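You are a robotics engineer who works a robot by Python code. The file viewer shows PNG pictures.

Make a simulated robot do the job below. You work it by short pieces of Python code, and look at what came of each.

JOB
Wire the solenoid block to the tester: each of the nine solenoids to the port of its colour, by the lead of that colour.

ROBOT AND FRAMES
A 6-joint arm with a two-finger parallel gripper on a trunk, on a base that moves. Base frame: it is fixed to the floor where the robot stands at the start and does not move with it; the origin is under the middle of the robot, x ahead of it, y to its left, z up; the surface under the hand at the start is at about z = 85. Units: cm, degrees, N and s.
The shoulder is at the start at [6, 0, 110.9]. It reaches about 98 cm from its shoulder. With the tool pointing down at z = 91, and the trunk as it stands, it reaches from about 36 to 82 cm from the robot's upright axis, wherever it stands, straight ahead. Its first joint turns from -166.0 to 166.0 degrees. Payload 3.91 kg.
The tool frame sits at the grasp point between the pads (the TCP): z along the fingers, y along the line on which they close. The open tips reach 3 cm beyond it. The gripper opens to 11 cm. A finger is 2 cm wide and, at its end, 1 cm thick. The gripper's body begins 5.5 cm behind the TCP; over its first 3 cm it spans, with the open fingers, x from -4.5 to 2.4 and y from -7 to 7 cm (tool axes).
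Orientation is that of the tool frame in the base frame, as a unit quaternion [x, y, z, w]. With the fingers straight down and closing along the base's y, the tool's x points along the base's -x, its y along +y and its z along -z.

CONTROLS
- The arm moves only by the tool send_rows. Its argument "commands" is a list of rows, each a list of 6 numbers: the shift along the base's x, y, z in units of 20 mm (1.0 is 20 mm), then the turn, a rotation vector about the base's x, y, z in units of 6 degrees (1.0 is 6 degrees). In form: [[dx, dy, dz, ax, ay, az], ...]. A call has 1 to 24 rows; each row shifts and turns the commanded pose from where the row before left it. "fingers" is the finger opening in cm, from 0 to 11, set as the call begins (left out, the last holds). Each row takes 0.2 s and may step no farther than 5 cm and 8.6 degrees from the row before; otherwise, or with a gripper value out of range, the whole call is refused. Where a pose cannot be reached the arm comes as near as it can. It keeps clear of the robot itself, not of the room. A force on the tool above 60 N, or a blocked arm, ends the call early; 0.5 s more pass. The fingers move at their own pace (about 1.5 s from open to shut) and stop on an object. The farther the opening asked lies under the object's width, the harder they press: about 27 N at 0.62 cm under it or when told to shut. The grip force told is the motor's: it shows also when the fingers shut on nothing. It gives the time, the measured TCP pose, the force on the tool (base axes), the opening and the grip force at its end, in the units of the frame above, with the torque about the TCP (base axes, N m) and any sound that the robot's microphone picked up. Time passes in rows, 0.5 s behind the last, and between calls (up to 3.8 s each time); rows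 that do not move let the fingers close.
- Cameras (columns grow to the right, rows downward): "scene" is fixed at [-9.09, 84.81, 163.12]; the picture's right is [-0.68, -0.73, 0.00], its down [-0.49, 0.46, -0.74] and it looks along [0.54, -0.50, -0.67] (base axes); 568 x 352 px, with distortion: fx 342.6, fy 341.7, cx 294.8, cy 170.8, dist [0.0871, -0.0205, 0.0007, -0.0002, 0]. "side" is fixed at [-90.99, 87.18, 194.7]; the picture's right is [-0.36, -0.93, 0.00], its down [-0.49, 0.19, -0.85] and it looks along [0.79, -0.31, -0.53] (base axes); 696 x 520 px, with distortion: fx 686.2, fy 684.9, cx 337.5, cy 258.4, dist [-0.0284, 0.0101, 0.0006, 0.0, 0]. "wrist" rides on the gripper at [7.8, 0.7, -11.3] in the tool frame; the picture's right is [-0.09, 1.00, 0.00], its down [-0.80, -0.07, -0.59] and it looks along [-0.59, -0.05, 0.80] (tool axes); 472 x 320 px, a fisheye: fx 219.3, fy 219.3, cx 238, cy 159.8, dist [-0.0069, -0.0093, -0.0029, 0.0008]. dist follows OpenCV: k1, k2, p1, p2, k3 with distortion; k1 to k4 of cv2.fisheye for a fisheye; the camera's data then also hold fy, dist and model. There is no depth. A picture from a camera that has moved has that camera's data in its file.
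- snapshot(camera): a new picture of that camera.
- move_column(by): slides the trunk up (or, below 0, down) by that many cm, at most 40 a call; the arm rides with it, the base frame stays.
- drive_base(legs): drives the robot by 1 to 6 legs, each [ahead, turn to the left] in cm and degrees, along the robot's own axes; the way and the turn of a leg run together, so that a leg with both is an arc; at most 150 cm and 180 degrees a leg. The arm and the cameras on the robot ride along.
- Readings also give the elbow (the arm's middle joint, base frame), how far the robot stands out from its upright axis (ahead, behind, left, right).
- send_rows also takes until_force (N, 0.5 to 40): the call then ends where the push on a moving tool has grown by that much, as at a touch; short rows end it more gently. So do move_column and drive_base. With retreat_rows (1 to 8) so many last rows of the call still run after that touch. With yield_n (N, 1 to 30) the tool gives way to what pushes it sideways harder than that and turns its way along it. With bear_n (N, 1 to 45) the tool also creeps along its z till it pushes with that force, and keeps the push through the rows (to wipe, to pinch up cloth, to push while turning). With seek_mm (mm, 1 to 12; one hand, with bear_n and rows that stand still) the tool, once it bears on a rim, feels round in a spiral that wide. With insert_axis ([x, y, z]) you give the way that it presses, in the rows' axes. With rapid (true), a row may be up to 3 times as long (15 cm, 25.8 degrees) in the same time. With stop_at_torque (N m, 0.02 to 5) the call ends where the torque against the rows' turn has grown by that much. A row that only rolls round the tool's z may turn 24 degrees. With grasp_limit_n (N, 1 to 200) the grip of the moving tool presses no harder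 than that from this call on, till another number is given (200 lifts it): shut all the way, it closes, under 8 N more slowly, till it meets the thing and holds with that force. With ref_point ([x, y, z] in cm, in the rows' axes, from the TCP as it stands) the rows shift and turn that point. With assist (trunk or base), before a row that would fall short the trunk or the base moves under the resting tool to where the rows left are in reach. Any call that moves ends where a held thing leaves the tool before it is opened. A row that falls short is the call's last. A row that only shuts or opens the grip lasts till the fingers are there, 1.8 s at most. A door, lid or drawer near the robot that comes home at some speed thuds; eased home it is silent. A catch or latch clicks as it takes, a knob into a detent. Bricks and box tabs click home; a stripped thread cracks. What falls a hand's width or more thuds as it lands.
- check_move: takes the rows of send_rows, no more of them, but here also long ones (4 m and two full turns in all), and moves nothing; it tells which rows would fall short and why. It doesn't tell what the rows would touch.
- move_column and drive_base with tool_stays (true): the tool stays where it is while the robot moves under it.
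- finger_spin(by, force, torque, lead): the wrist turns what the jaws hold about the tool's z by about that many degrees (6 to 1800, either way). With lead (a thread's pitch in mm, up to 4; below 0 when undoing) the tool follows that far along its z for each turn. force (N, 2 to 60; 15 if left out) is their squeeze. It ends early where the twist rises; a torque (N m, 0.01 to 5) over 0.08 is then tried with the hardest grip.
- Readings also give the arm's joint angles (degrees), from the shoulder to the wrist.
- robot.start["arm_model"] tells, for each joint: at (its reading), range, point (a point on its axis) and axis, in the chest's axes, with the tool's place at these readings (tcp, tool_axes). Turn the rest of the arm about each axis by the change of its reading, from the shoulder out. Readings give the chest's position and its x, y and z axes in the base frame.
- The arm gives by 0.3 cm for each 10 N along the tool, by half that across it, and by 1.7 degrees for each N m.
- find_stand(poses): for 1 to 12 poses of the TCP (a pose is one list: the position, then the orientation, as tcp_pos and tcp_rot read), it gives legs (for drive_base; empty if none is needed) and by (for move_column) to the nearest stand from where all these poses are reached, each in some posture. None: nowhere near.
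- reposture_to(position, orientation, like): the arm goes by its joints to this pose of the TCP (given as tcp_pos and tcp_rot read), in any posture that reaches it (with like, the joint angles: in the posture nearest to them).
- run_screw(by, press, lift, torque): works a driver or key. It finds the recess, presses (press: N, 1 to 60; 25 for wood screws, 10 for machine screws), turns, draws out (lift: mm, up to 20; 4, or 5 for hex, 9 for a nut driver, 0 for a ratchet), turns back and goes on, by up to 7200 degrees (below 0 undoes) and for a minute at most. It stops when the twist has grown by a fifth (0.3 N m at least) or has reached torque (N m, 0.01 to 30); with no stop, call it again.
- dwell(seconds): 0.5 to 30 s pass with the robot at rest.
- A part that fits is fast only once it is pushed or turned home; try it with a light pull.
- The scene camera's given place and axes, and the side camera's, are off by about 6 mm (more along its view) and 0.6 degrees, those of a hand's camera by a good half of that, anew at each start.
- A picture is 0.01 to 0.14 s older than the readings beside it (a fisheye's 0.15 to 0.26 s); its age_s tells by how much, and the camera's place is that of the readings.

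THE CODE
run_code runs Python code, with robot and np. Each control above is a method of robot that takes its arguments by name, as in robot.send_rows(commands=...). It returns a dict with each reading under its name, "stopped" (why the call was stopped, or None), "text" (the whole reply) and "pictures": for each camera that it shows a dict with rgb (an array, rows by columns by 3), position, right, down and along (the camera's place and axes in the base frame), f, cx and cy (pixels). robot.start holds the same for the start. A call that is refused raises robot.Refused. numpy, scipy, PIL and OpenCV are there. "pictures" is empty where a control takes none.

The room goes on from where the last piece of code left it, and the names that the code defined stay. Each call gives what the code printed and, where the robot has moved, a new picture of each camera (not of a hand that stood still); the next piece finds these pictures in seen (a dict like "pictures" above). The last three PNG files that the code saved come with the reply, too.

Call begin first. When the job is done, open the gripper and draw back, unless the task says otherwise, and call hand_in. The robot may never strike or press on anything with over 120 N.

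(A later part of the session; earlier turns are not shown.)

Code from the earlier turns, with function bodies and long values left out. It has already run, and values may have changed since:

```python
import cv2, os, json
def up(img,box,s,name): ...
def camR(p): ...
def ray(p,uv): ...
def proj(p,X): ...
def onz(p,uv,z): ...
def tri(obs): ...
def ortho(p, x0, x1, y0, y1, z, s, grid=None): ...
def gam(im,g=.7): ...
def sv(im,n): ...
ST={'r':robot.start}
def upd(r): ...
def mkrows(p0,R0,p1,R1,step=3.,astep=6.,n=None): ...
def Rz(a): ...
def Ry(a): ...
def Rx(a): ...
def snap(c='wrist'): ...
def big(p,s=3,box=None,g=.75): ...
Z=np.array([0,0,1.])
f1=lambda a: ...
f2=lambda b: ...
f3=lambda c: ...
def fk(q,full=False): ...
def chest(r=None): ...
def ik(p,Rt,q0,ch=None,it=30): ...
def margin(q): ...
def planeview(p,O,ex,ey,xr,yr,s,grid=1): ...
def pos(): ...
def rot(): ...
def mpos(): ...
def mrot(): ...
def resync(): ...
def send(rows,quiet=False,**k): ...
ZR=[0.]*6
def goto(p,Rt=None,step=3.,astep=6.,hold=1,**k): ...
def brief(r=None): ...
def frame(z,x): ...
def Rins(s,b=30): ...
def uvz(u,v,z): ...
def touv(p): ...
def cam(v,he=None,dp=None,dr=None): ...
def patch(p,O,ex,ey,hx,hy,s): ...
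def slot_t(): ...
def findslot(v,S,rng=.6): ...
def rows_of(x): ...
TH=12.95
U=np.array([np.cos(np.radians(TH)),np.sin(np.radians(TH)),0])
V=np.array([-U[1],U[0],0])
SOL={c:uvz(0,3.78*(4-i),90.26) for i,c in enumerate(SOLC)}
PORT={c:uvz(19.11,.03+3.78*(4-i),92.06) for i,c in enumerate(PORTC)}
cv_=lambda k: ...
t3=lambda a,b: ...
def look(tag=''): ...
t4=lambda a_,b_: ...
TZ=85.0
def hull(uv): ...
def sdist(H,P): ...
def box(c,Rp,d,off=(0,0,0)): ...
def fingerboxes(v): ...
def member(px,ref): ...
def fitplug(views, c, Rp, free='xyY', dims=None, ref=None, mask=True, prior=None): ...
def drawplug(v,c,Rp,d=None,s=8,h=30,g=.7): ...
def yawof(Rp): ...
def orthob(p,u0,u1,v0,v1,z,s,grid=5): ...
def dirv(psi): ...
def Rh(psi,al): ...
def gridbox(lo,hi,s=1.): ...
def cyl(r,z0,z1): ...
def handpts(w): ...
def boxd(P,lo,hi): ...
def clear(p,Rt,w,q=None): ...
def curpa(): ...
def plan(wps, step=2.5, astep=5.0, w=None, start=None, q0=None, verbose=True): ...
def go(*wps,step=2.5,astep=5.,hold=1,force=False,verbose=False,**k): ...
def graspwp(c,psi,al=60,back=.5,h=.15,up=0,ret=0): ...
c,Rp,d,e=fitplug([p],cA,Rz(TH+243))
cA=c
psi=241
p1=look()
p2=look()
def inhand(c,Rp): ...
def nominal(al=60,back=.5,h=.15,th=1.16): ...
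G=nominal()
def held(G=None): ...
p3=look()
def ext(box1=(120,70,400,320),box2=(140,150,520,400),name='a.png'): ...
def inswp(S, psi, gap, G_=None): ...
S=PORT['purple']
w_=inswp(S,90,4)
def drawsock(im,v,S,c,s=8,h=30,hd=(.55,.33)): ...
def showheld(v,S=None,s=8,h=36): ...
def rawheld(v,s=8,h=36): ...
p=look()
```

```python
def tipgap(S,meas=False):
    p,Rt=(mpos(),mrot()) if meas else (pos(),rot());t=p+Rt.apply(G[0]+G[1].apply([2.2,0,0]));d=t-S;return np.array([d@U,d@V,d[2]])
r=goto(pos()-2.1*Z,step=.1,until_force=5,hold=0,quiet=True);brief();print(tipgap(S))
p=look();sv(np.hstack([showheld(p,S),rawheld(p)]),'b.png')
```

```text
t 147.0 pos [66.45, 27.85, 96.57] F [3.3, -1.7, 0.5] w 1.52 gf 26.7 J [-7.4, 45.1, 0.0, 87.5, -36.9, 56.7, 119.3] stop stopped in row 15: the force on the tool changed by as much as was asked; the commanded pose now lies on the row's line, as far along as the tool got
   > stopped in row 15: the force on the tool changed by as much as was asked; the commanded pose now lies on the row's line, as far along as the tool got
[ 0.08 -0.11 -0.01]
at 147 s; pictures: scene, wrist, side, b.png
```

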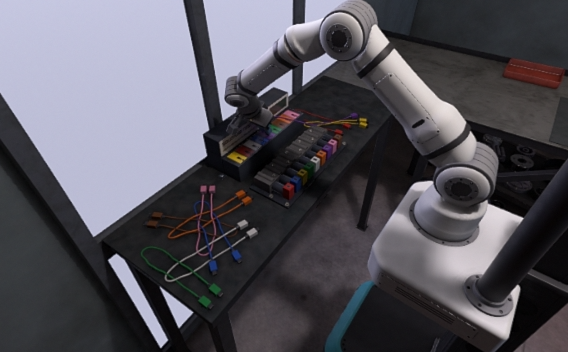

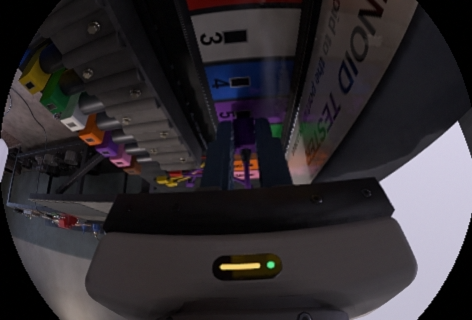

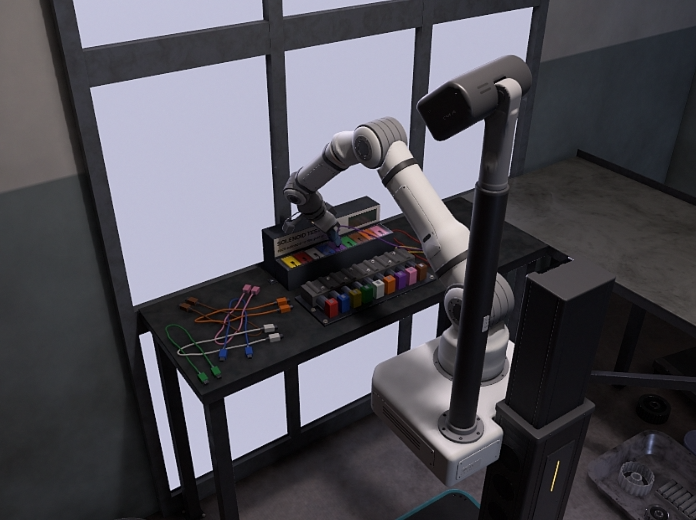

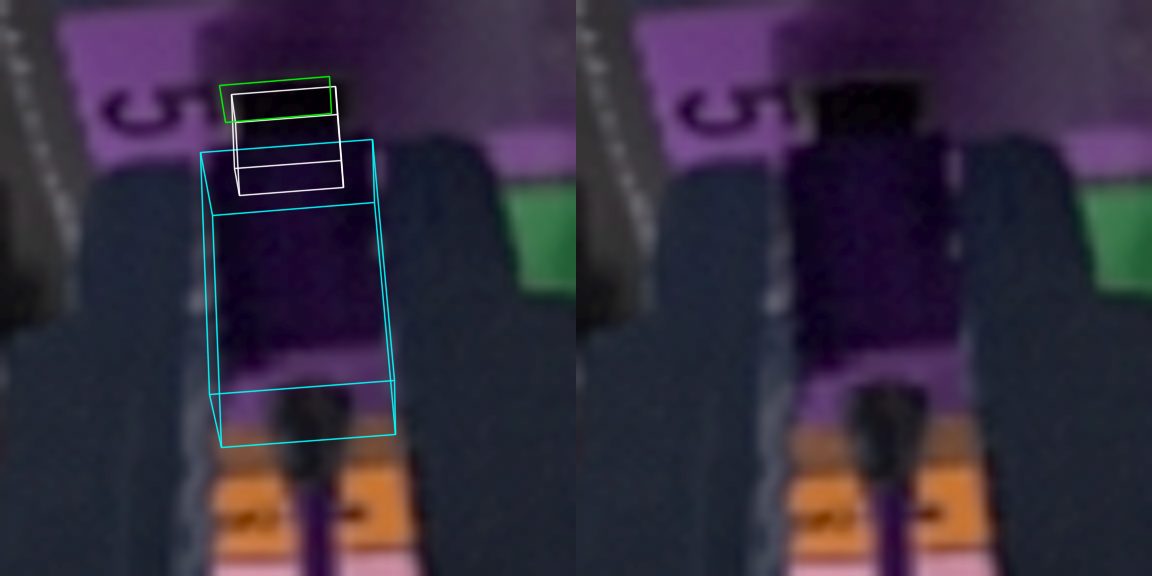

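```python
r=send([ZR]*4,bear_n=14,seek_mm=3,insert_axis=[0,0,-1]);brief();print(tipgap(S),r['moment'])
p=look();sv(np.hstack([showheld(p,S),rawheld(p)]),'b.png')
```

```text
STOP: stopped in row 4: it sank and bears again, or is held from two sides; the commanded pose is now the measured one
t 161.6 pos [66.54, 27.75, 95.91] F [-0.5, 0.3, 1.3] w 1.52 gf 27.3 J [-7.1, 46.1, 0.0, 86.5, -35.9, 57.2, 120.7] stop stopped in row 4: it sank and bears again, or is held from two sides; the commanded pose is now the measured one
   > mean force: [0.71, -0.08, 7.39]
   > the tool went since the first touch: [0.07, -0.09, -0.48]
   > heard: snap
   > stopped in row 4: it sank and bears again, or is held from two sides; the commanded pose is now the measured one
[ 0.08 -0.19 -0.68] [-0.02, 0.05, 0.02]
at 162 s; pictures: scene, wrist, side, b.png
```

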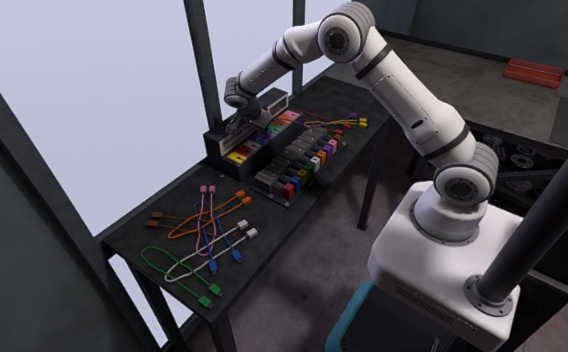

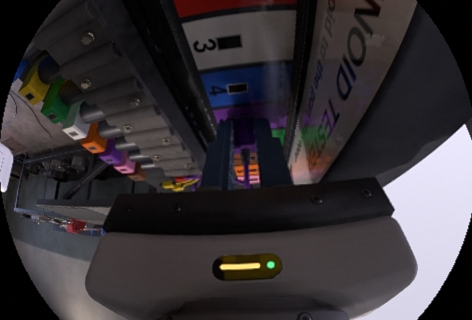

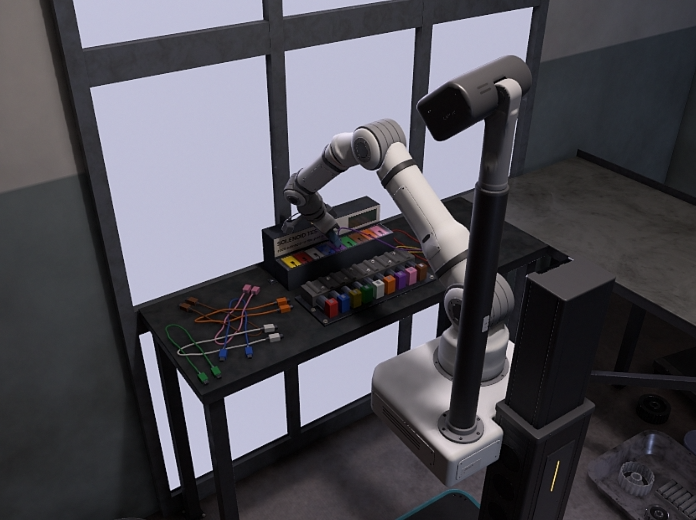

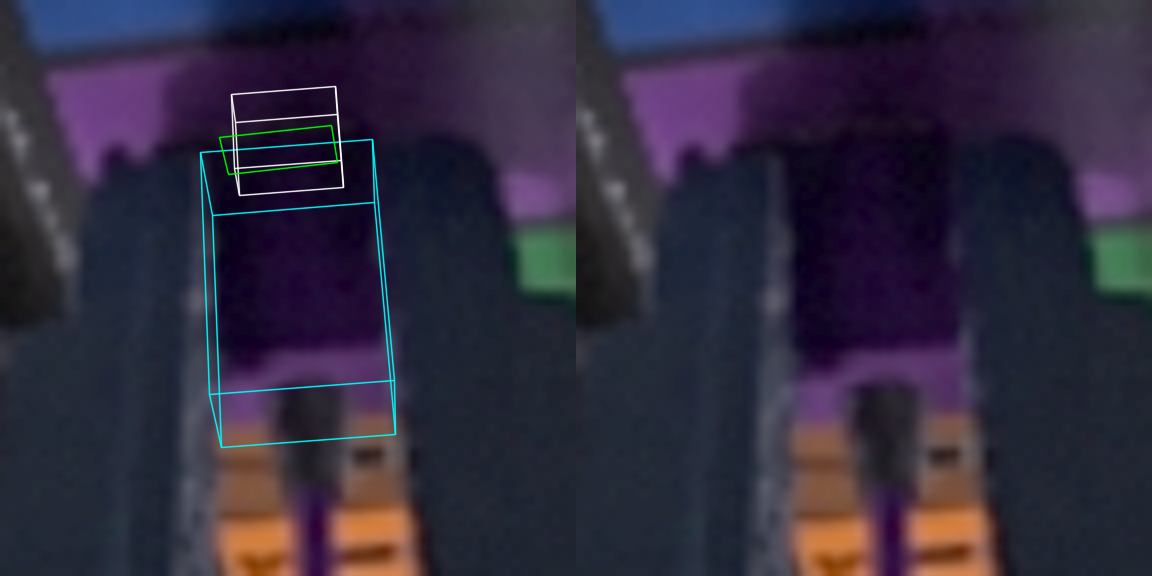

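```python
def sounds(r): return [l for l in r['text'].split('\n') if l.startswith('heard')]
def mf(r):
    for l in r['text'].split('\n'):
        if l.startswith('mean force'): return np.array(json.loads(l.split(':')[1]))
z0=pos()
for dz in(-.1,-.1,-.1,.3,.08,.08):
    r=send([[0,0,dz/2,0,0,0],ZR,ZR,ZR]);print(round(pos()[2]-z0[2],2),r['tcp_pos'],mf(r),sounds(r))
    if mf(r)[2]<-3: break
goto(z0)
```

```text
-0.05 [66.54, 27.75, 95.9] [-0.45 -0.28  2.94] []
-0.15 [66.53, 27.76, 95.9] [-0.62 -0.68  5.26] []
-0.25 [66.54, 27.76, 95.9] [-2.04  0.36  7.34] []
0.05 [66.56, 27.76, 95.9] [-2.91 -0.28  3.5 ] []
0.13 [66.56, 27.76, 95.9] [-1.85 -1.96  1.25] []
0.14 [66.55, 27.74, 95.91] [-0.69 -0.36 -1.98] []
at 168 s; pictures: scene, wrist, side
```

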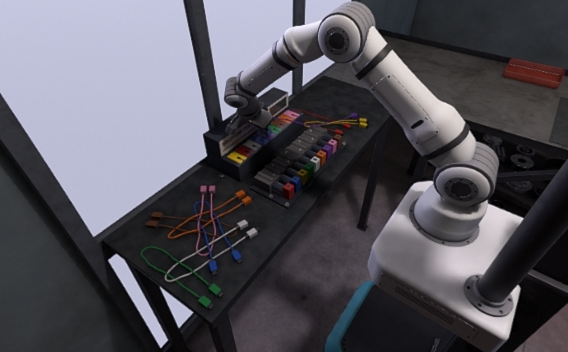

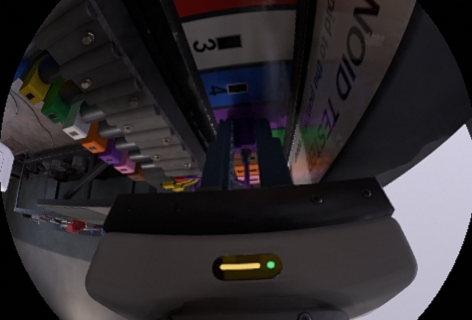

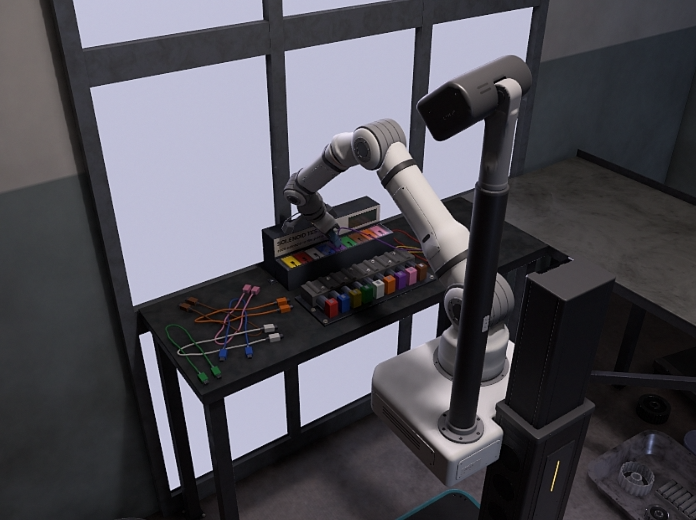

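```python
def release(w=2.8,d=6):
    send([ZR]*3,fingers=w);resync()
    zt=rot().apply([0,0,1]);dd=-zt*.8+Z*.2;goto(pos()+dd*d,step=.8)
    resync()
release();brief()
p=look();im1=big(p,5,(180,20,310,150),.65)
go((14,2,110,90,-20),(8,-30,108,180,0),(6,-32,101,180,0),fingers=9)
p=look();sv(orthob(p,-12,30,-56,-12,85.6,20),'a.png');sv(im1,'b.png')
```

```text
t 171.0 pos [66.1, 30.23, 101.39] F [-0.1, -0.5, 0.7] w 2.79 gf 0.0 J [-9.1, 41.9, 0.0, 84.7, -33.1, 62.5, 118.4] stop None
at 178 s; pictures: scene, wrist, side, a.png, b.png
```

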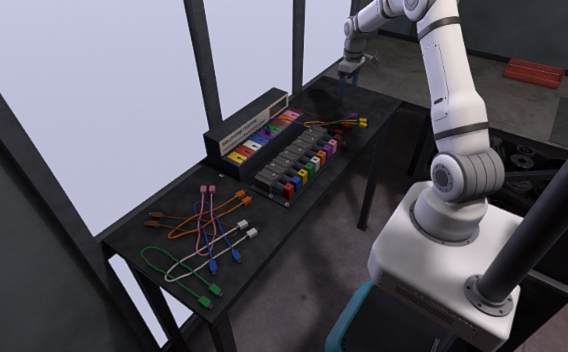

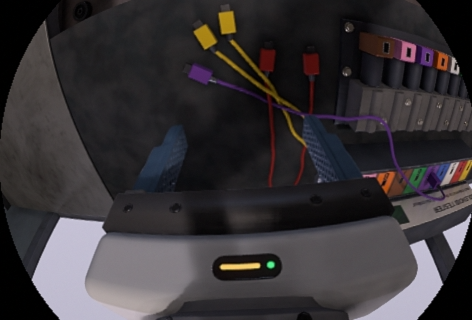

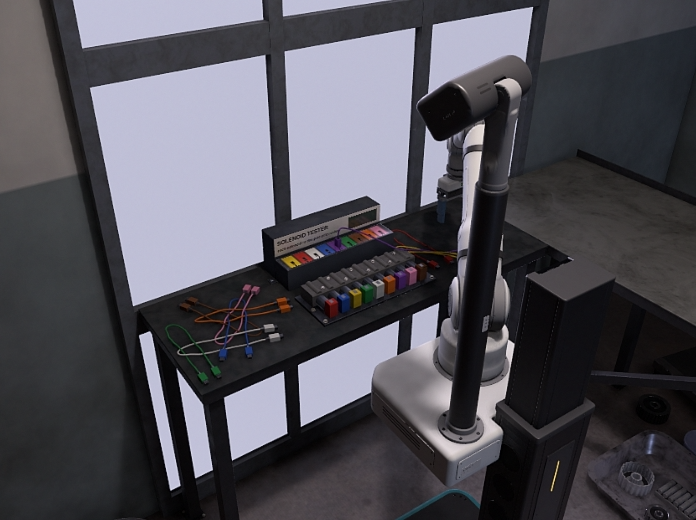

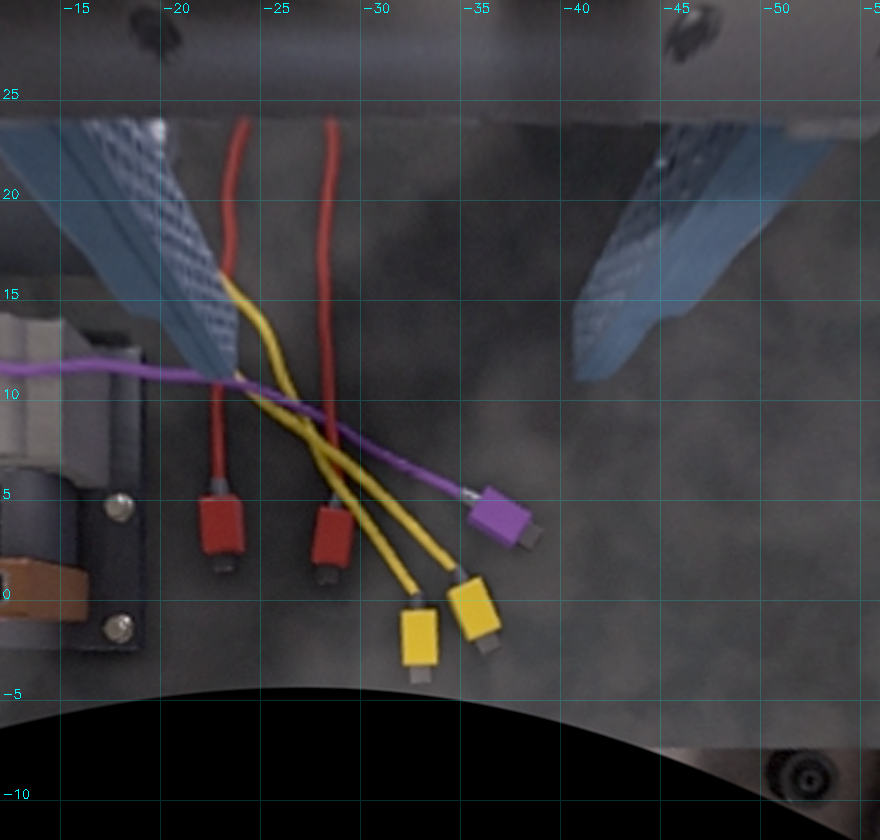

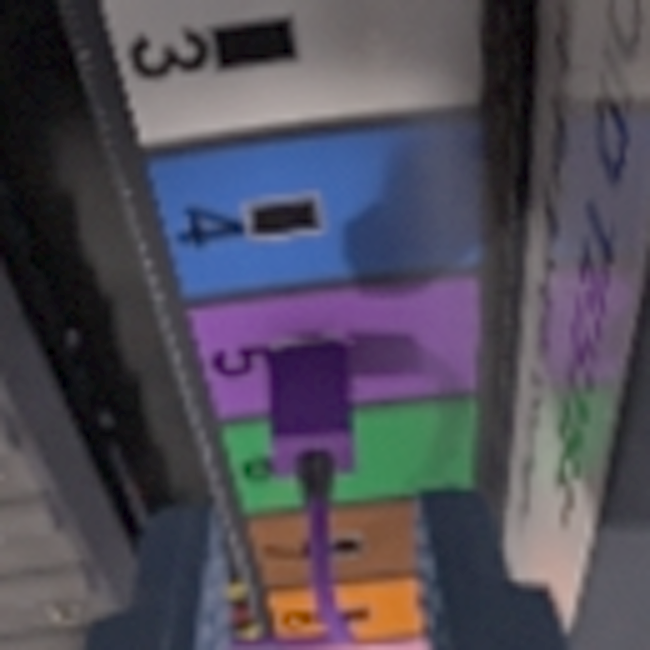

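```python
def est(p,u,v,psi,th=None,show=True):
    c,Rp,d,e=fitplug([p],uvz(u,v,TZ+.58),Rz(TH+psi),'xyY',prior=[1,1,.15]);y=psi+(yawof(Rp)-psi+180)%360-180
    if show: print('plug',touv(c),round(y,1),round(e,3))
    return c,y
def pick(c,psi,al=60,w=2.8,back=.5,lift=4,h=.12):
    global G
    go(graspwp(c,psi,al,back,up=3.5),fingers=4.5,hold=2)
    p=look();c1,Rp,d,e=fitplug([p],c,Rz(TH+psi),'xy');print('refit',touv(c1)-touv(c),round(e,3))
    i0=drawplug(p,c1,Rp,s=6,h=28)
    if np.linalg.norm(c1-c)>.6: sv(i0,'b.png');raise RuntimeError('plug not where expected')
    c=c1
    go(graspwp(c,psi,al,back,up=2.3),fingers=w,hold=3)
    r=go(graspwp(c,psi,al,back,h),step=.4,until_force=4,verbose=True)
    G=nominal(al,back,h);p1=look()
    if r['stopped']: sv(np.hstack([i0,showheld(p1,s=6,h=28)]),'b.png');brief();raise RuntimeError('touched')
    r=send([ZR]*3,fingers=0)
    goto(pos()+lift*Z,step=1);brief();p3=look()
    sv(np.hstack([i0,showheld(p1,s=6,h=28),showheld(p3,s=6,h=28),rawheld(p3,s=6,h=28)]),'b.png')
cB,psi=est(p,4.1,-37,240)
for al in(60,55): plan([graspwp(cB,psi,al,up=8),graspwp(cB,psi,al)],w=2.8)
go((6,-33,104,psi,20),graspwp(cB,psi,60,up=8))
pick(cB,psi)
```

```text
plug [  4.12 -36.98  85.58] 238.2 0.119
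plan ok n 21 margin 41 err 0.00 jump 5 minJ6 58 q [ 23.  63.   0.  82. -66.  70. -38.] {'bump-bench': 1.5, 'fing-bench': 0.2, 'wrist-deck': 1.4, 'arm-deck': 0.6}
plan ok n 21 margin 43 err 0.00 jump 5 minJ6 58 q [ 24.  61.   0.  83. -63.  66. -40.] {'fing-bench': 0.2}
refit [-0.14  0.04  0.  ] 0.278
plan ok n 6 margin 45 err 0.00 jump 1 minJ6 70 q [ 23.  63.   0.  82. -67.  70. -37.] {'bump-bench': 1.4, 'fing-bench': 0.1, 'wrist-deck': 1.4, 'arm-deck': 0.6}
t 188.5 pos [61.08, -11.22, 91.58] F [0.1, 0.7, 1.1] w 1.5 gf 27.4 J [23.4, 58.6, 0.0, 83.5, -65.4, 71.0, -40.6] stop None
at 188 s; pictures: scene, wrist, side, b.png
```

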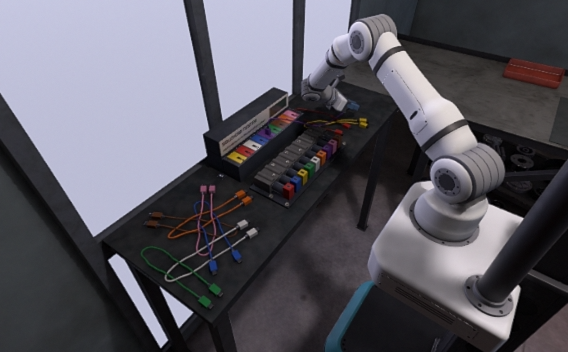

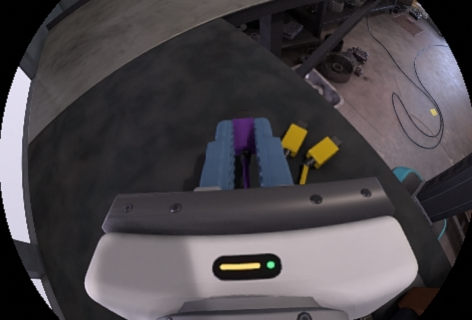

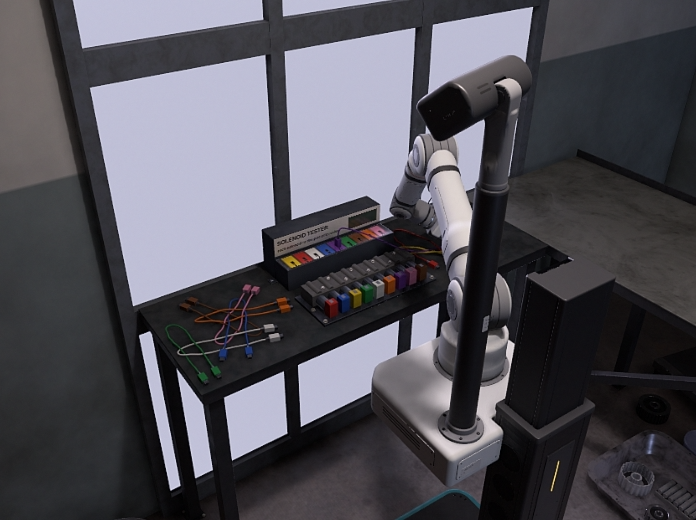

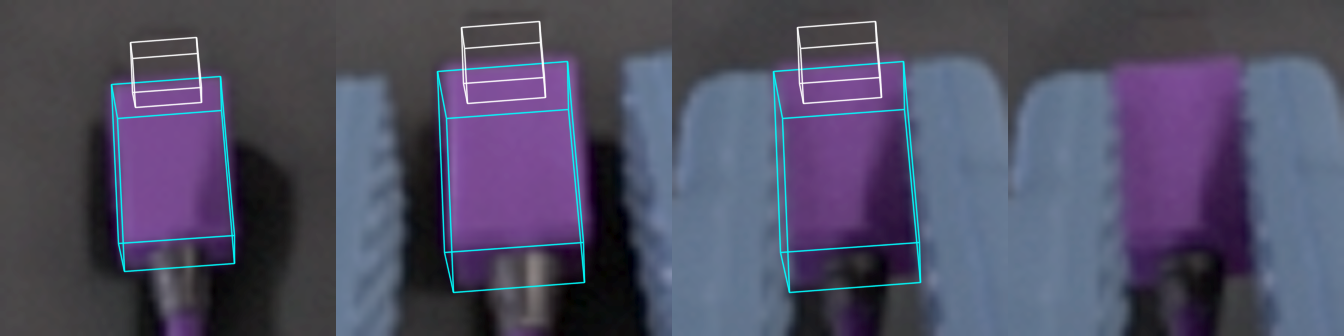

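```python
OFF=np.array([0.,0.,0.])
def hover(S,psi,gap=1.):
    go(inswp(S,psi,gap+2.5),step=1.5,astep=4);go(inswp(S,psi,gap),step=1,hold=2)
    p=look();return p
def insert(S,bear=14,seek=3):
    g0=tipgap(S)
    r=goto(pos()-(g0[2]+1.0)*Z,step=.1,until_force=5,hold=0,quiet=True);snd=sounds(r);print('touch',tipgap(S),r['wrist_force'],snd)
    if tipgap(S)[2]>.5: raise RuntimeError('early touch')
    r=send([ZR]*4,bear_n=bear,seek_mm=seek,insert_axis=[0,0,-1],quiet=True);snd+=sounds(r)
    print('seek',tipgap(S),r['wrist_force'],snd,r['stopped'],[l for l in r['text'].split('\n') if 'went' in l],'w',r['width'])
    return any('snap' in s_ or 'click' in s_ for s_ in snd)
def tug():
    z0=mpos();out=[];tot=0
    for i in range(5):
        r=upd(robot.send_rows(commands=[[0,0,.04,0,0,0],ZR,ZR,ZR]));tot+=.08;out.append(round(float(mf(r)[2]),1))
        if mf(r)[2]<-2 or mpos()[2]-z0[2]>.15: break
    rise=mpos()[2]-z0[2];r=upd(robot.send_rows(commands=[[0,0,-tot/2,0,0,0],ZR,ZR]));resync()
    print('tug',out,'rise %.2f'%rise,sounds(r));return out[-1]<-1.5 and rise<.1
S=SOL['purple']
go((6,-32,101,225,35),(7,-22,104,160,0),(7,-10,104,90,-30),(6,-2,102,90,-30),step=1.8,astep=5,verbose=True)
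p=hover(S,90);brief()
sv(np.hstack([showheld(p,S),big(p,3,(140,0,332,192),.65)]),'b.png')
ext((230,60,390,180),(290,150,500,290))
```

```text
plan ok n 42 margin 33 err 0.00 jump 10 minJ6 35 q [ -4.  25.   0. 114. -41.  50. 122.] {}
t 200.8 pos [49.5, 16.08, 95.76] F [0.4, 0.2, 0.7] w 1.5 gf 27.0 J [0.7, 27.0, 0.0, 126.6, -53.6, 38.4, 134.3] stop None
   > mean force: [0.19, -0.34, -0.21]
at 201 s; pictures: scene, wrist, side, b.png, a.png
```

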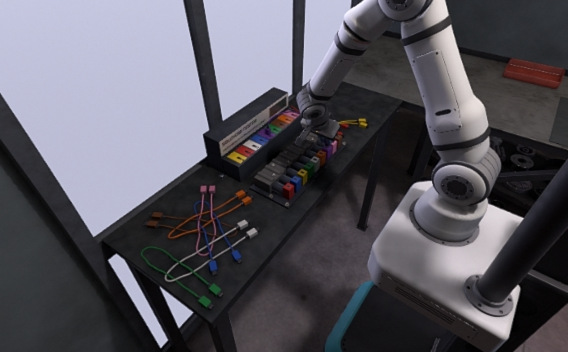

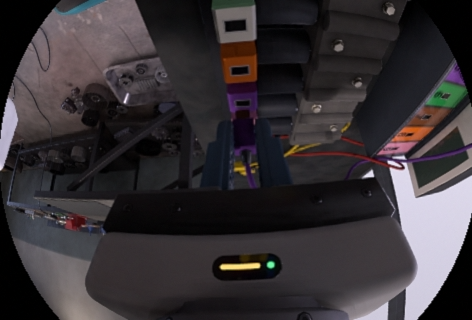

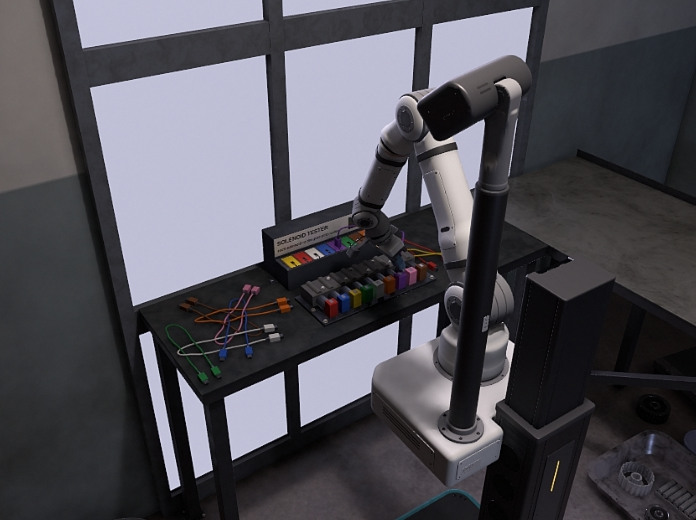

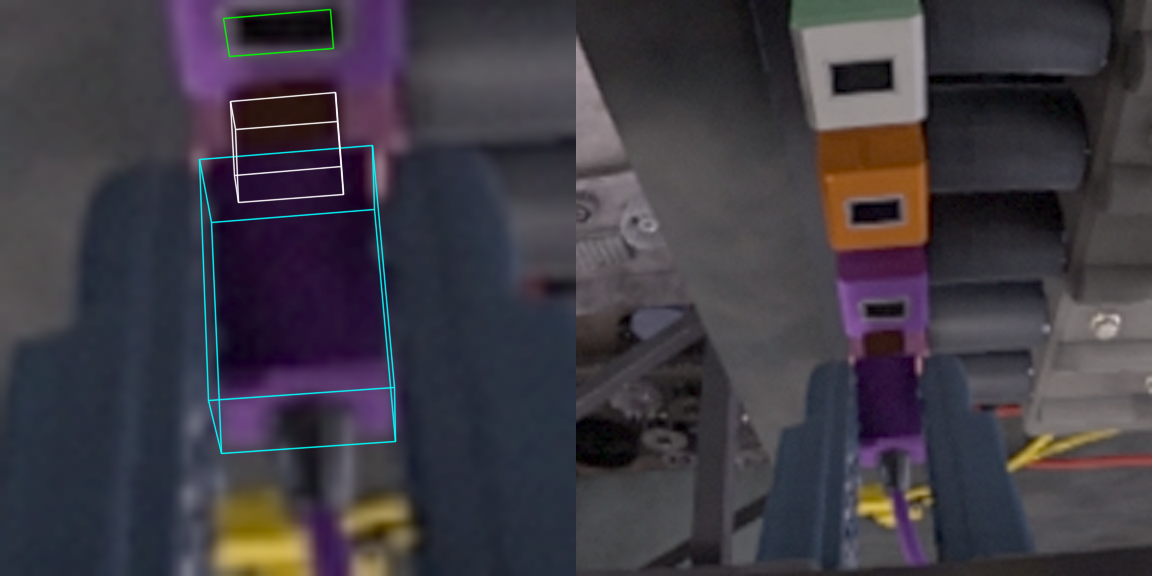

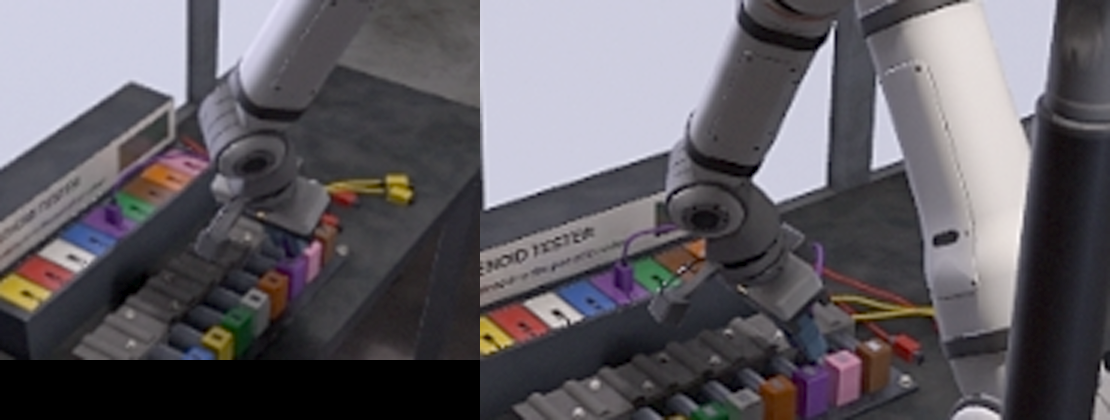

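```python
ok=insert(S)
if ok and tug():
    release();p=look();i1=big(p,3,(140,0,332,192),.65)
    go((2,-5,108,90,-30),(4,-5,112,180,0),fingers=9);p=look()
    sv(big(p,3,(40,0,440,200),.65),'b.png')
    ext((200,60,390,200),(260,170,480,310))
```

```text
touch [-0.12 -0.05 -0.04] [-0.3, -0.4, 1.2] []
seek [ 0.05 -0.28 -0.5 ] [-4.0, -0.4, 3.5] [] stopped in row 4: it sank and bears again, or is held from two sides; the commanded pose is now the measured one ['the tool went since the first touch: [0.32, -0.03, -0.53]'] w 1.5
at 213 s; pictures: scene, wrist, side
```

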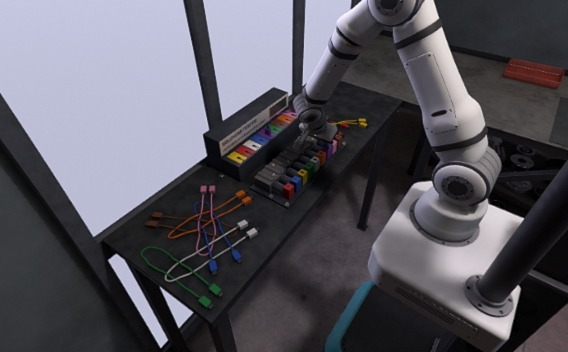

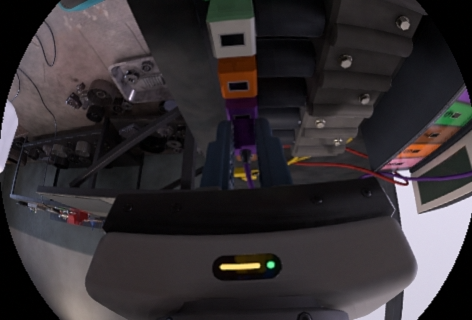

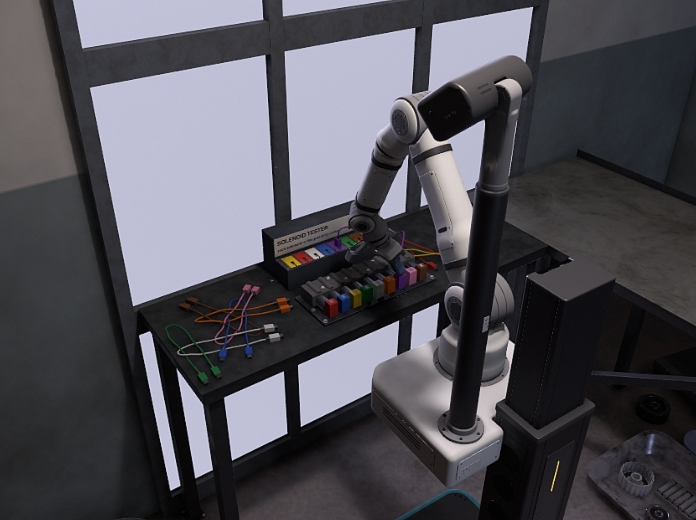

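```python
def rerr(psi,al=-30):
    e=np.degrees((mrot()*Rh(psi,al).inv()).as_rotvec());return np.array([e@U,e@V,e[2]])
print(rerr(90),ST['r']['moment'])
def step(d,rv=(0,0,0),n=3):
    r=upd(robot.send_rows(commands=[list(map(float,np.r_[np.array(d)/2,np.array(rv)/6]))]+[ZR]*n));return r
def pushhome(S,fmax=18,N=14):
    F=mf(step([0,0,0]));snap_=False
    for i in range(N):
        lat=np.array([F[0],F[1],0]);d=np.clip(lat*.012,-.06,.06)*(np.linalg.norm(lat)>1.2)+np.array([0,0,-.1 if F[2]<fmax-2 else 0])
        r=step(d);F=mf(r);print('  ',tipgap(S,True),np.array([F@U,F@V,F[2]]),r['moment'],sounds(r))
        if sounds(r): snap_=True;break
    return snap_
pushhome(S,N=8)
```

```text
[-0.48  1.95 -0.25] [-0.1, 0.13, -0.06]
   [ 0.05 -0.27 -0.5 ] [-3.13  0.55  6.6 ] [-0.07, 0.09, -0.06] []
   [ 0.03 -0.28 -0.51] [-1.86  1.22  9.1 ] [-0.09, 0.03, -0.05] []
   [ 0.03 -0.29 -0.52] [-3.49  0.32 11.79] [-0.2, 0.1, -0.05] []
   [ 0.03 -0.28 -0.53] [-0.71 -0.51 11.37] [-0.23, 0.01, 0.0] []
   [-0.01 -0.28 -0.63] [-0.23 -0.75 13.25] [-0.24, -0.01, 0.01] []
   [ 0.02 -0.21 -0.98] [-2.11 -2.2  10.49] [-0.3, 0.0, -0.05] ['heard: snap']
at 219 s; pictures: scene, wrist, side
```

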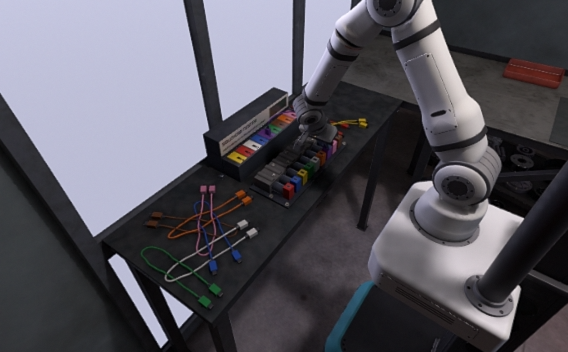

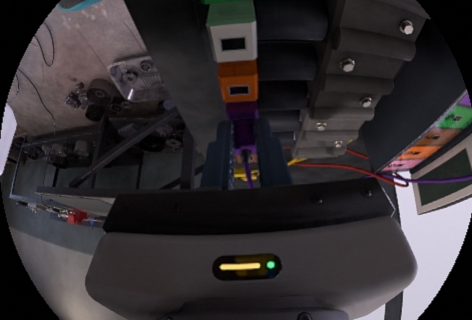

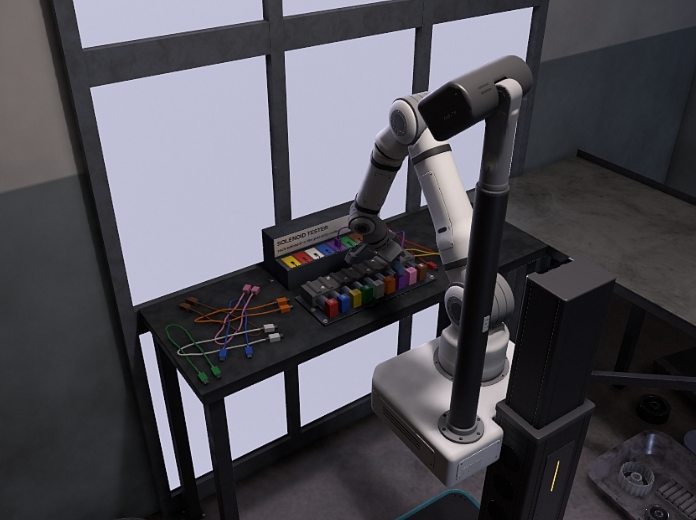

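```python
def unload():
    F=mf(ST['r'])
    for i in range(6):
        if abs(F[2])<2 and np.linalg.norm(F[:2])<2.5: break
        F=mf(step(np.clip(F*[.012,.012,.025],-.3,.3)))
    return F
print(unload())
if tug():
    release();p=look();i1=big(p,3,(140,0,332,200),.65)
    go((2,-5,108,90,-30),(4,-5,112,180,0),fingers=9);p=look()
    sv(np.hstack([i1,big(p,3,(90,0,390,200),.65)]),'b.png')
    ext((200,60,390,200),(260,170,480,310))
```

```text
[-1.19 -2.14  0.57]
tug [-2.8] rise 0.01 []
at 230 s; pictures: scene, wrist, side, b.png, a.png
```

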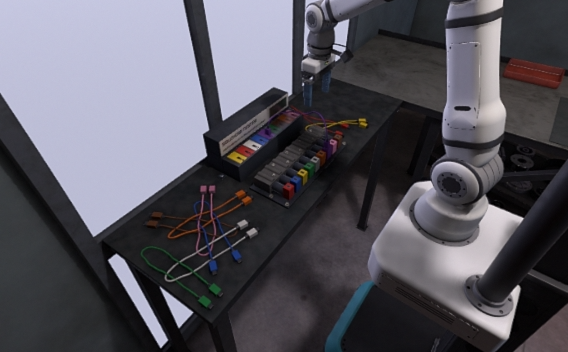

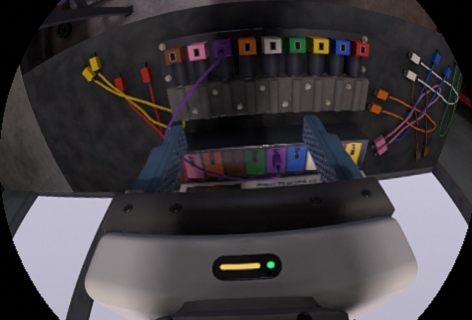

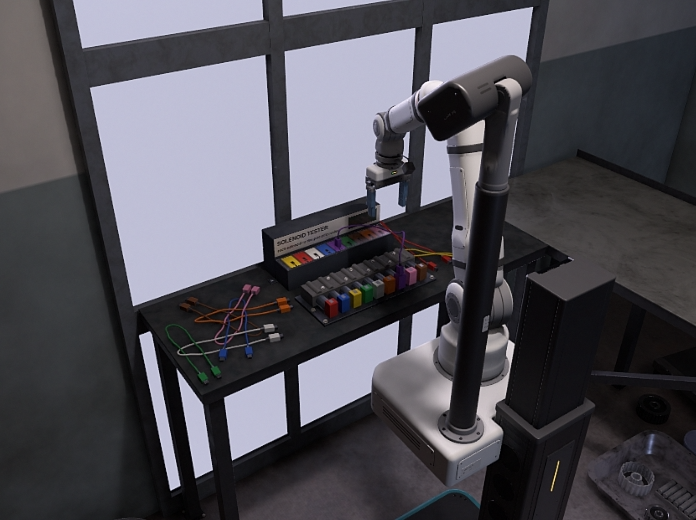

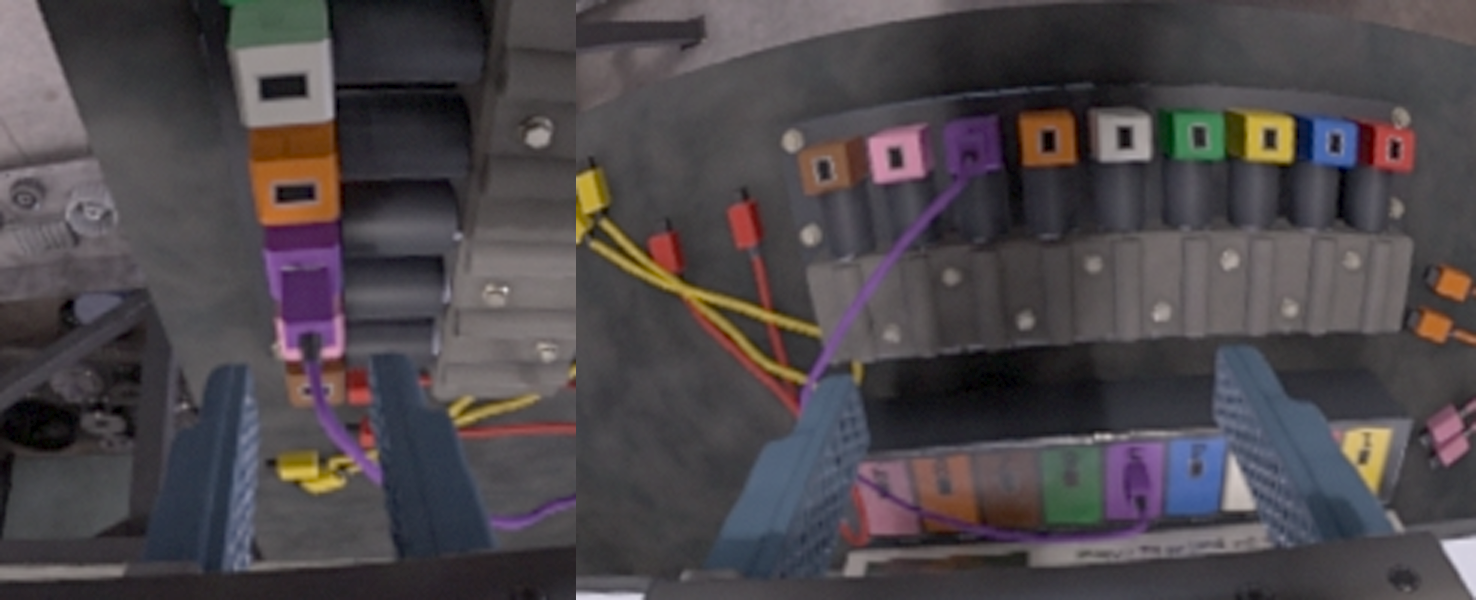

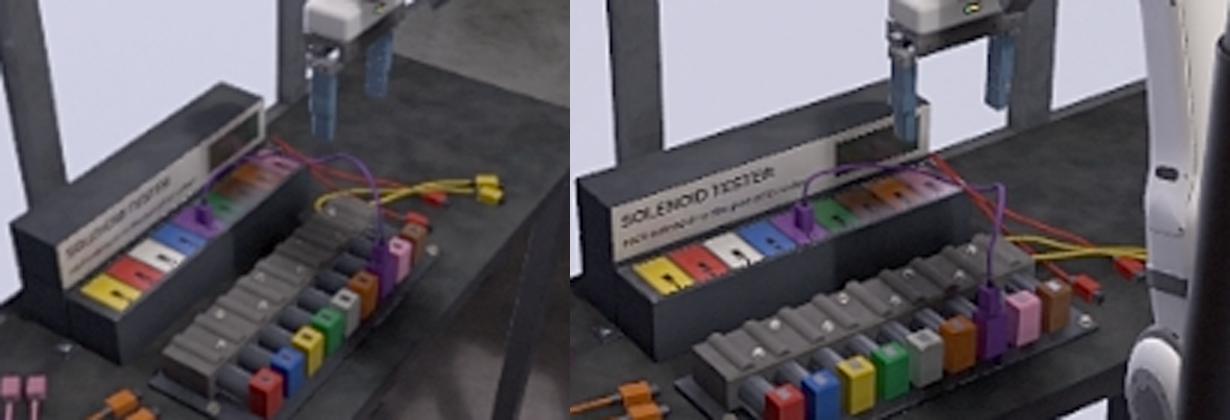

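```python
go((8,30,108,200,0),(17,38,96,200,0),fingers=11,verbose=True);pa=look()
go((8,43,95,200,0));pb=look()
sv(orthob(pa,4,32,22,54,85.4,36),'a.png');sv(orthob(pb,-6,18,26,58,85.4,36),'b.png')
```

```text
plan ok n 22 margin 38 err 0.00 jump 4 minJ6 56 q [-30.  51.   0.  71.  -0.  58.   9.] {}
at 237 s; pictures: scene, wrist, side, a.png, b.png
```

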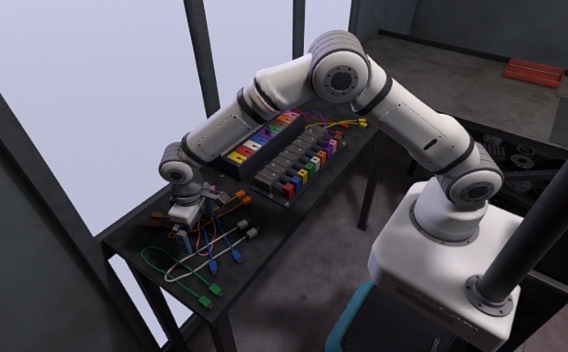

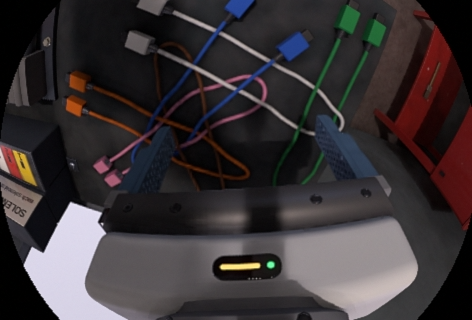

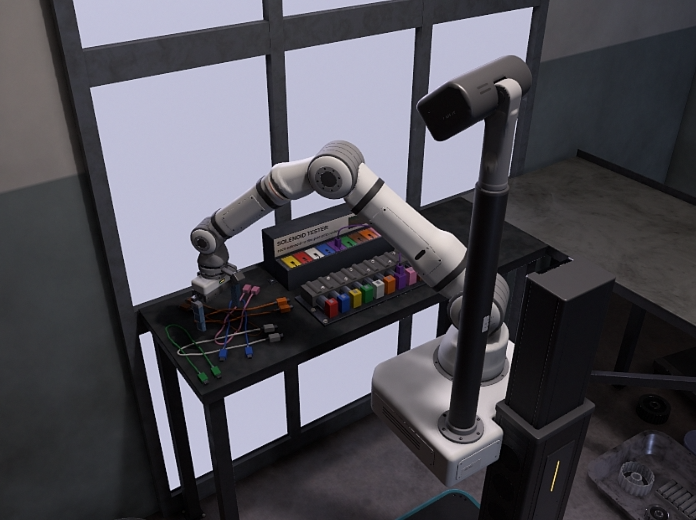

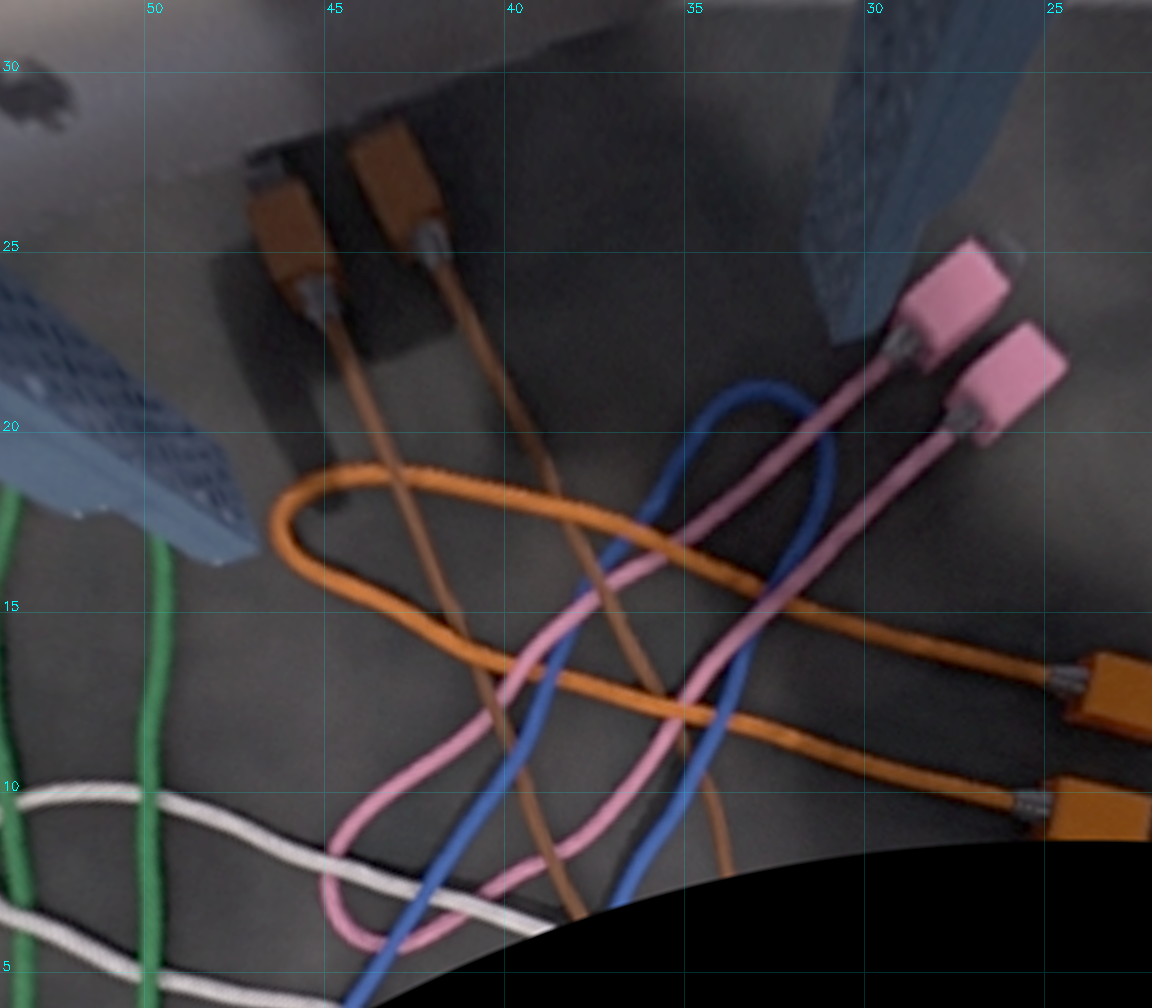

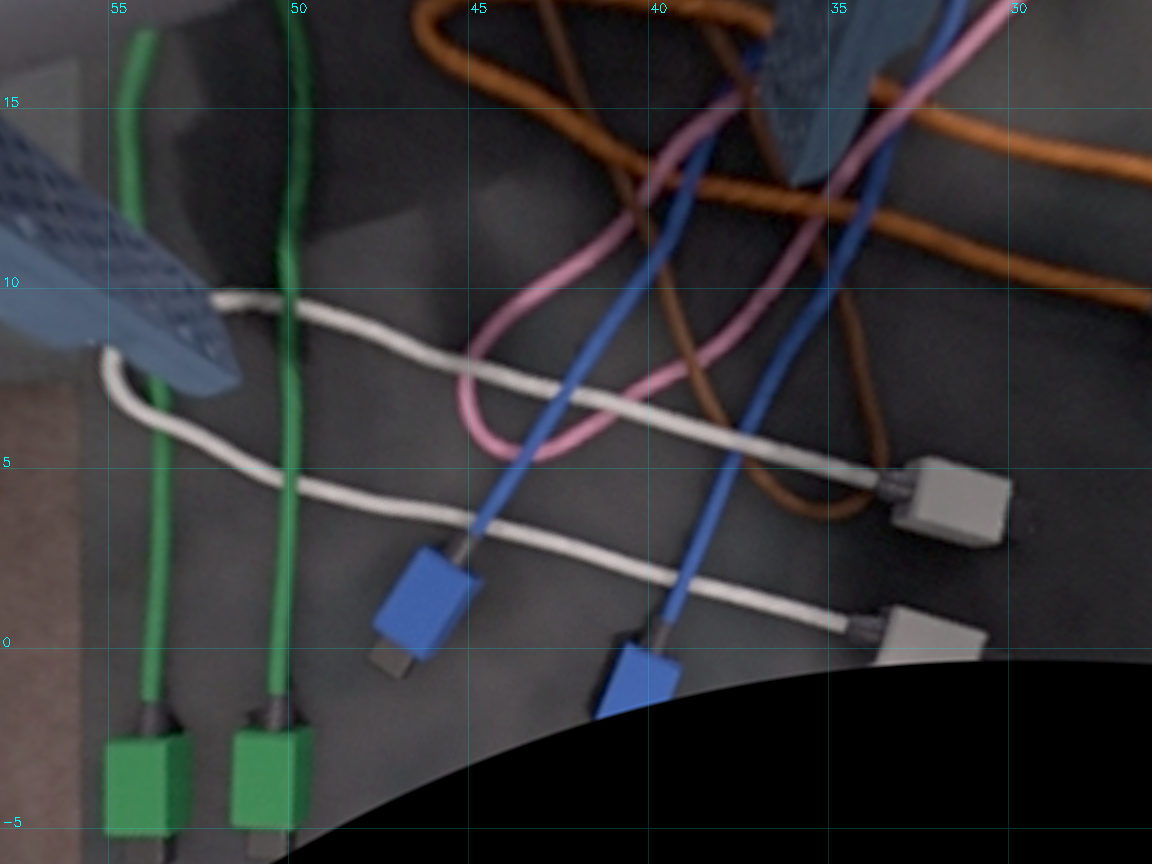

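```python
go((8,40,108,200,0),(15,-6,108,180,0));pa=look()
go((17,-22,106,180,0));pb=look()
go((9,-16,107,180,0));pc=look()
sv(np.vstack([np.hstack([big(pa,3,(100,0,340,180),.65),big(pb,3,(170,0,410,180),.65)]),np.hstack([big(pc,3,(140,0,380,180),.65),big(snap('side'),6,(330,200,450,290),.65)])]),'a.png')
```

```text
at 246 s; pictures: scene, wrist, side, a.png
```

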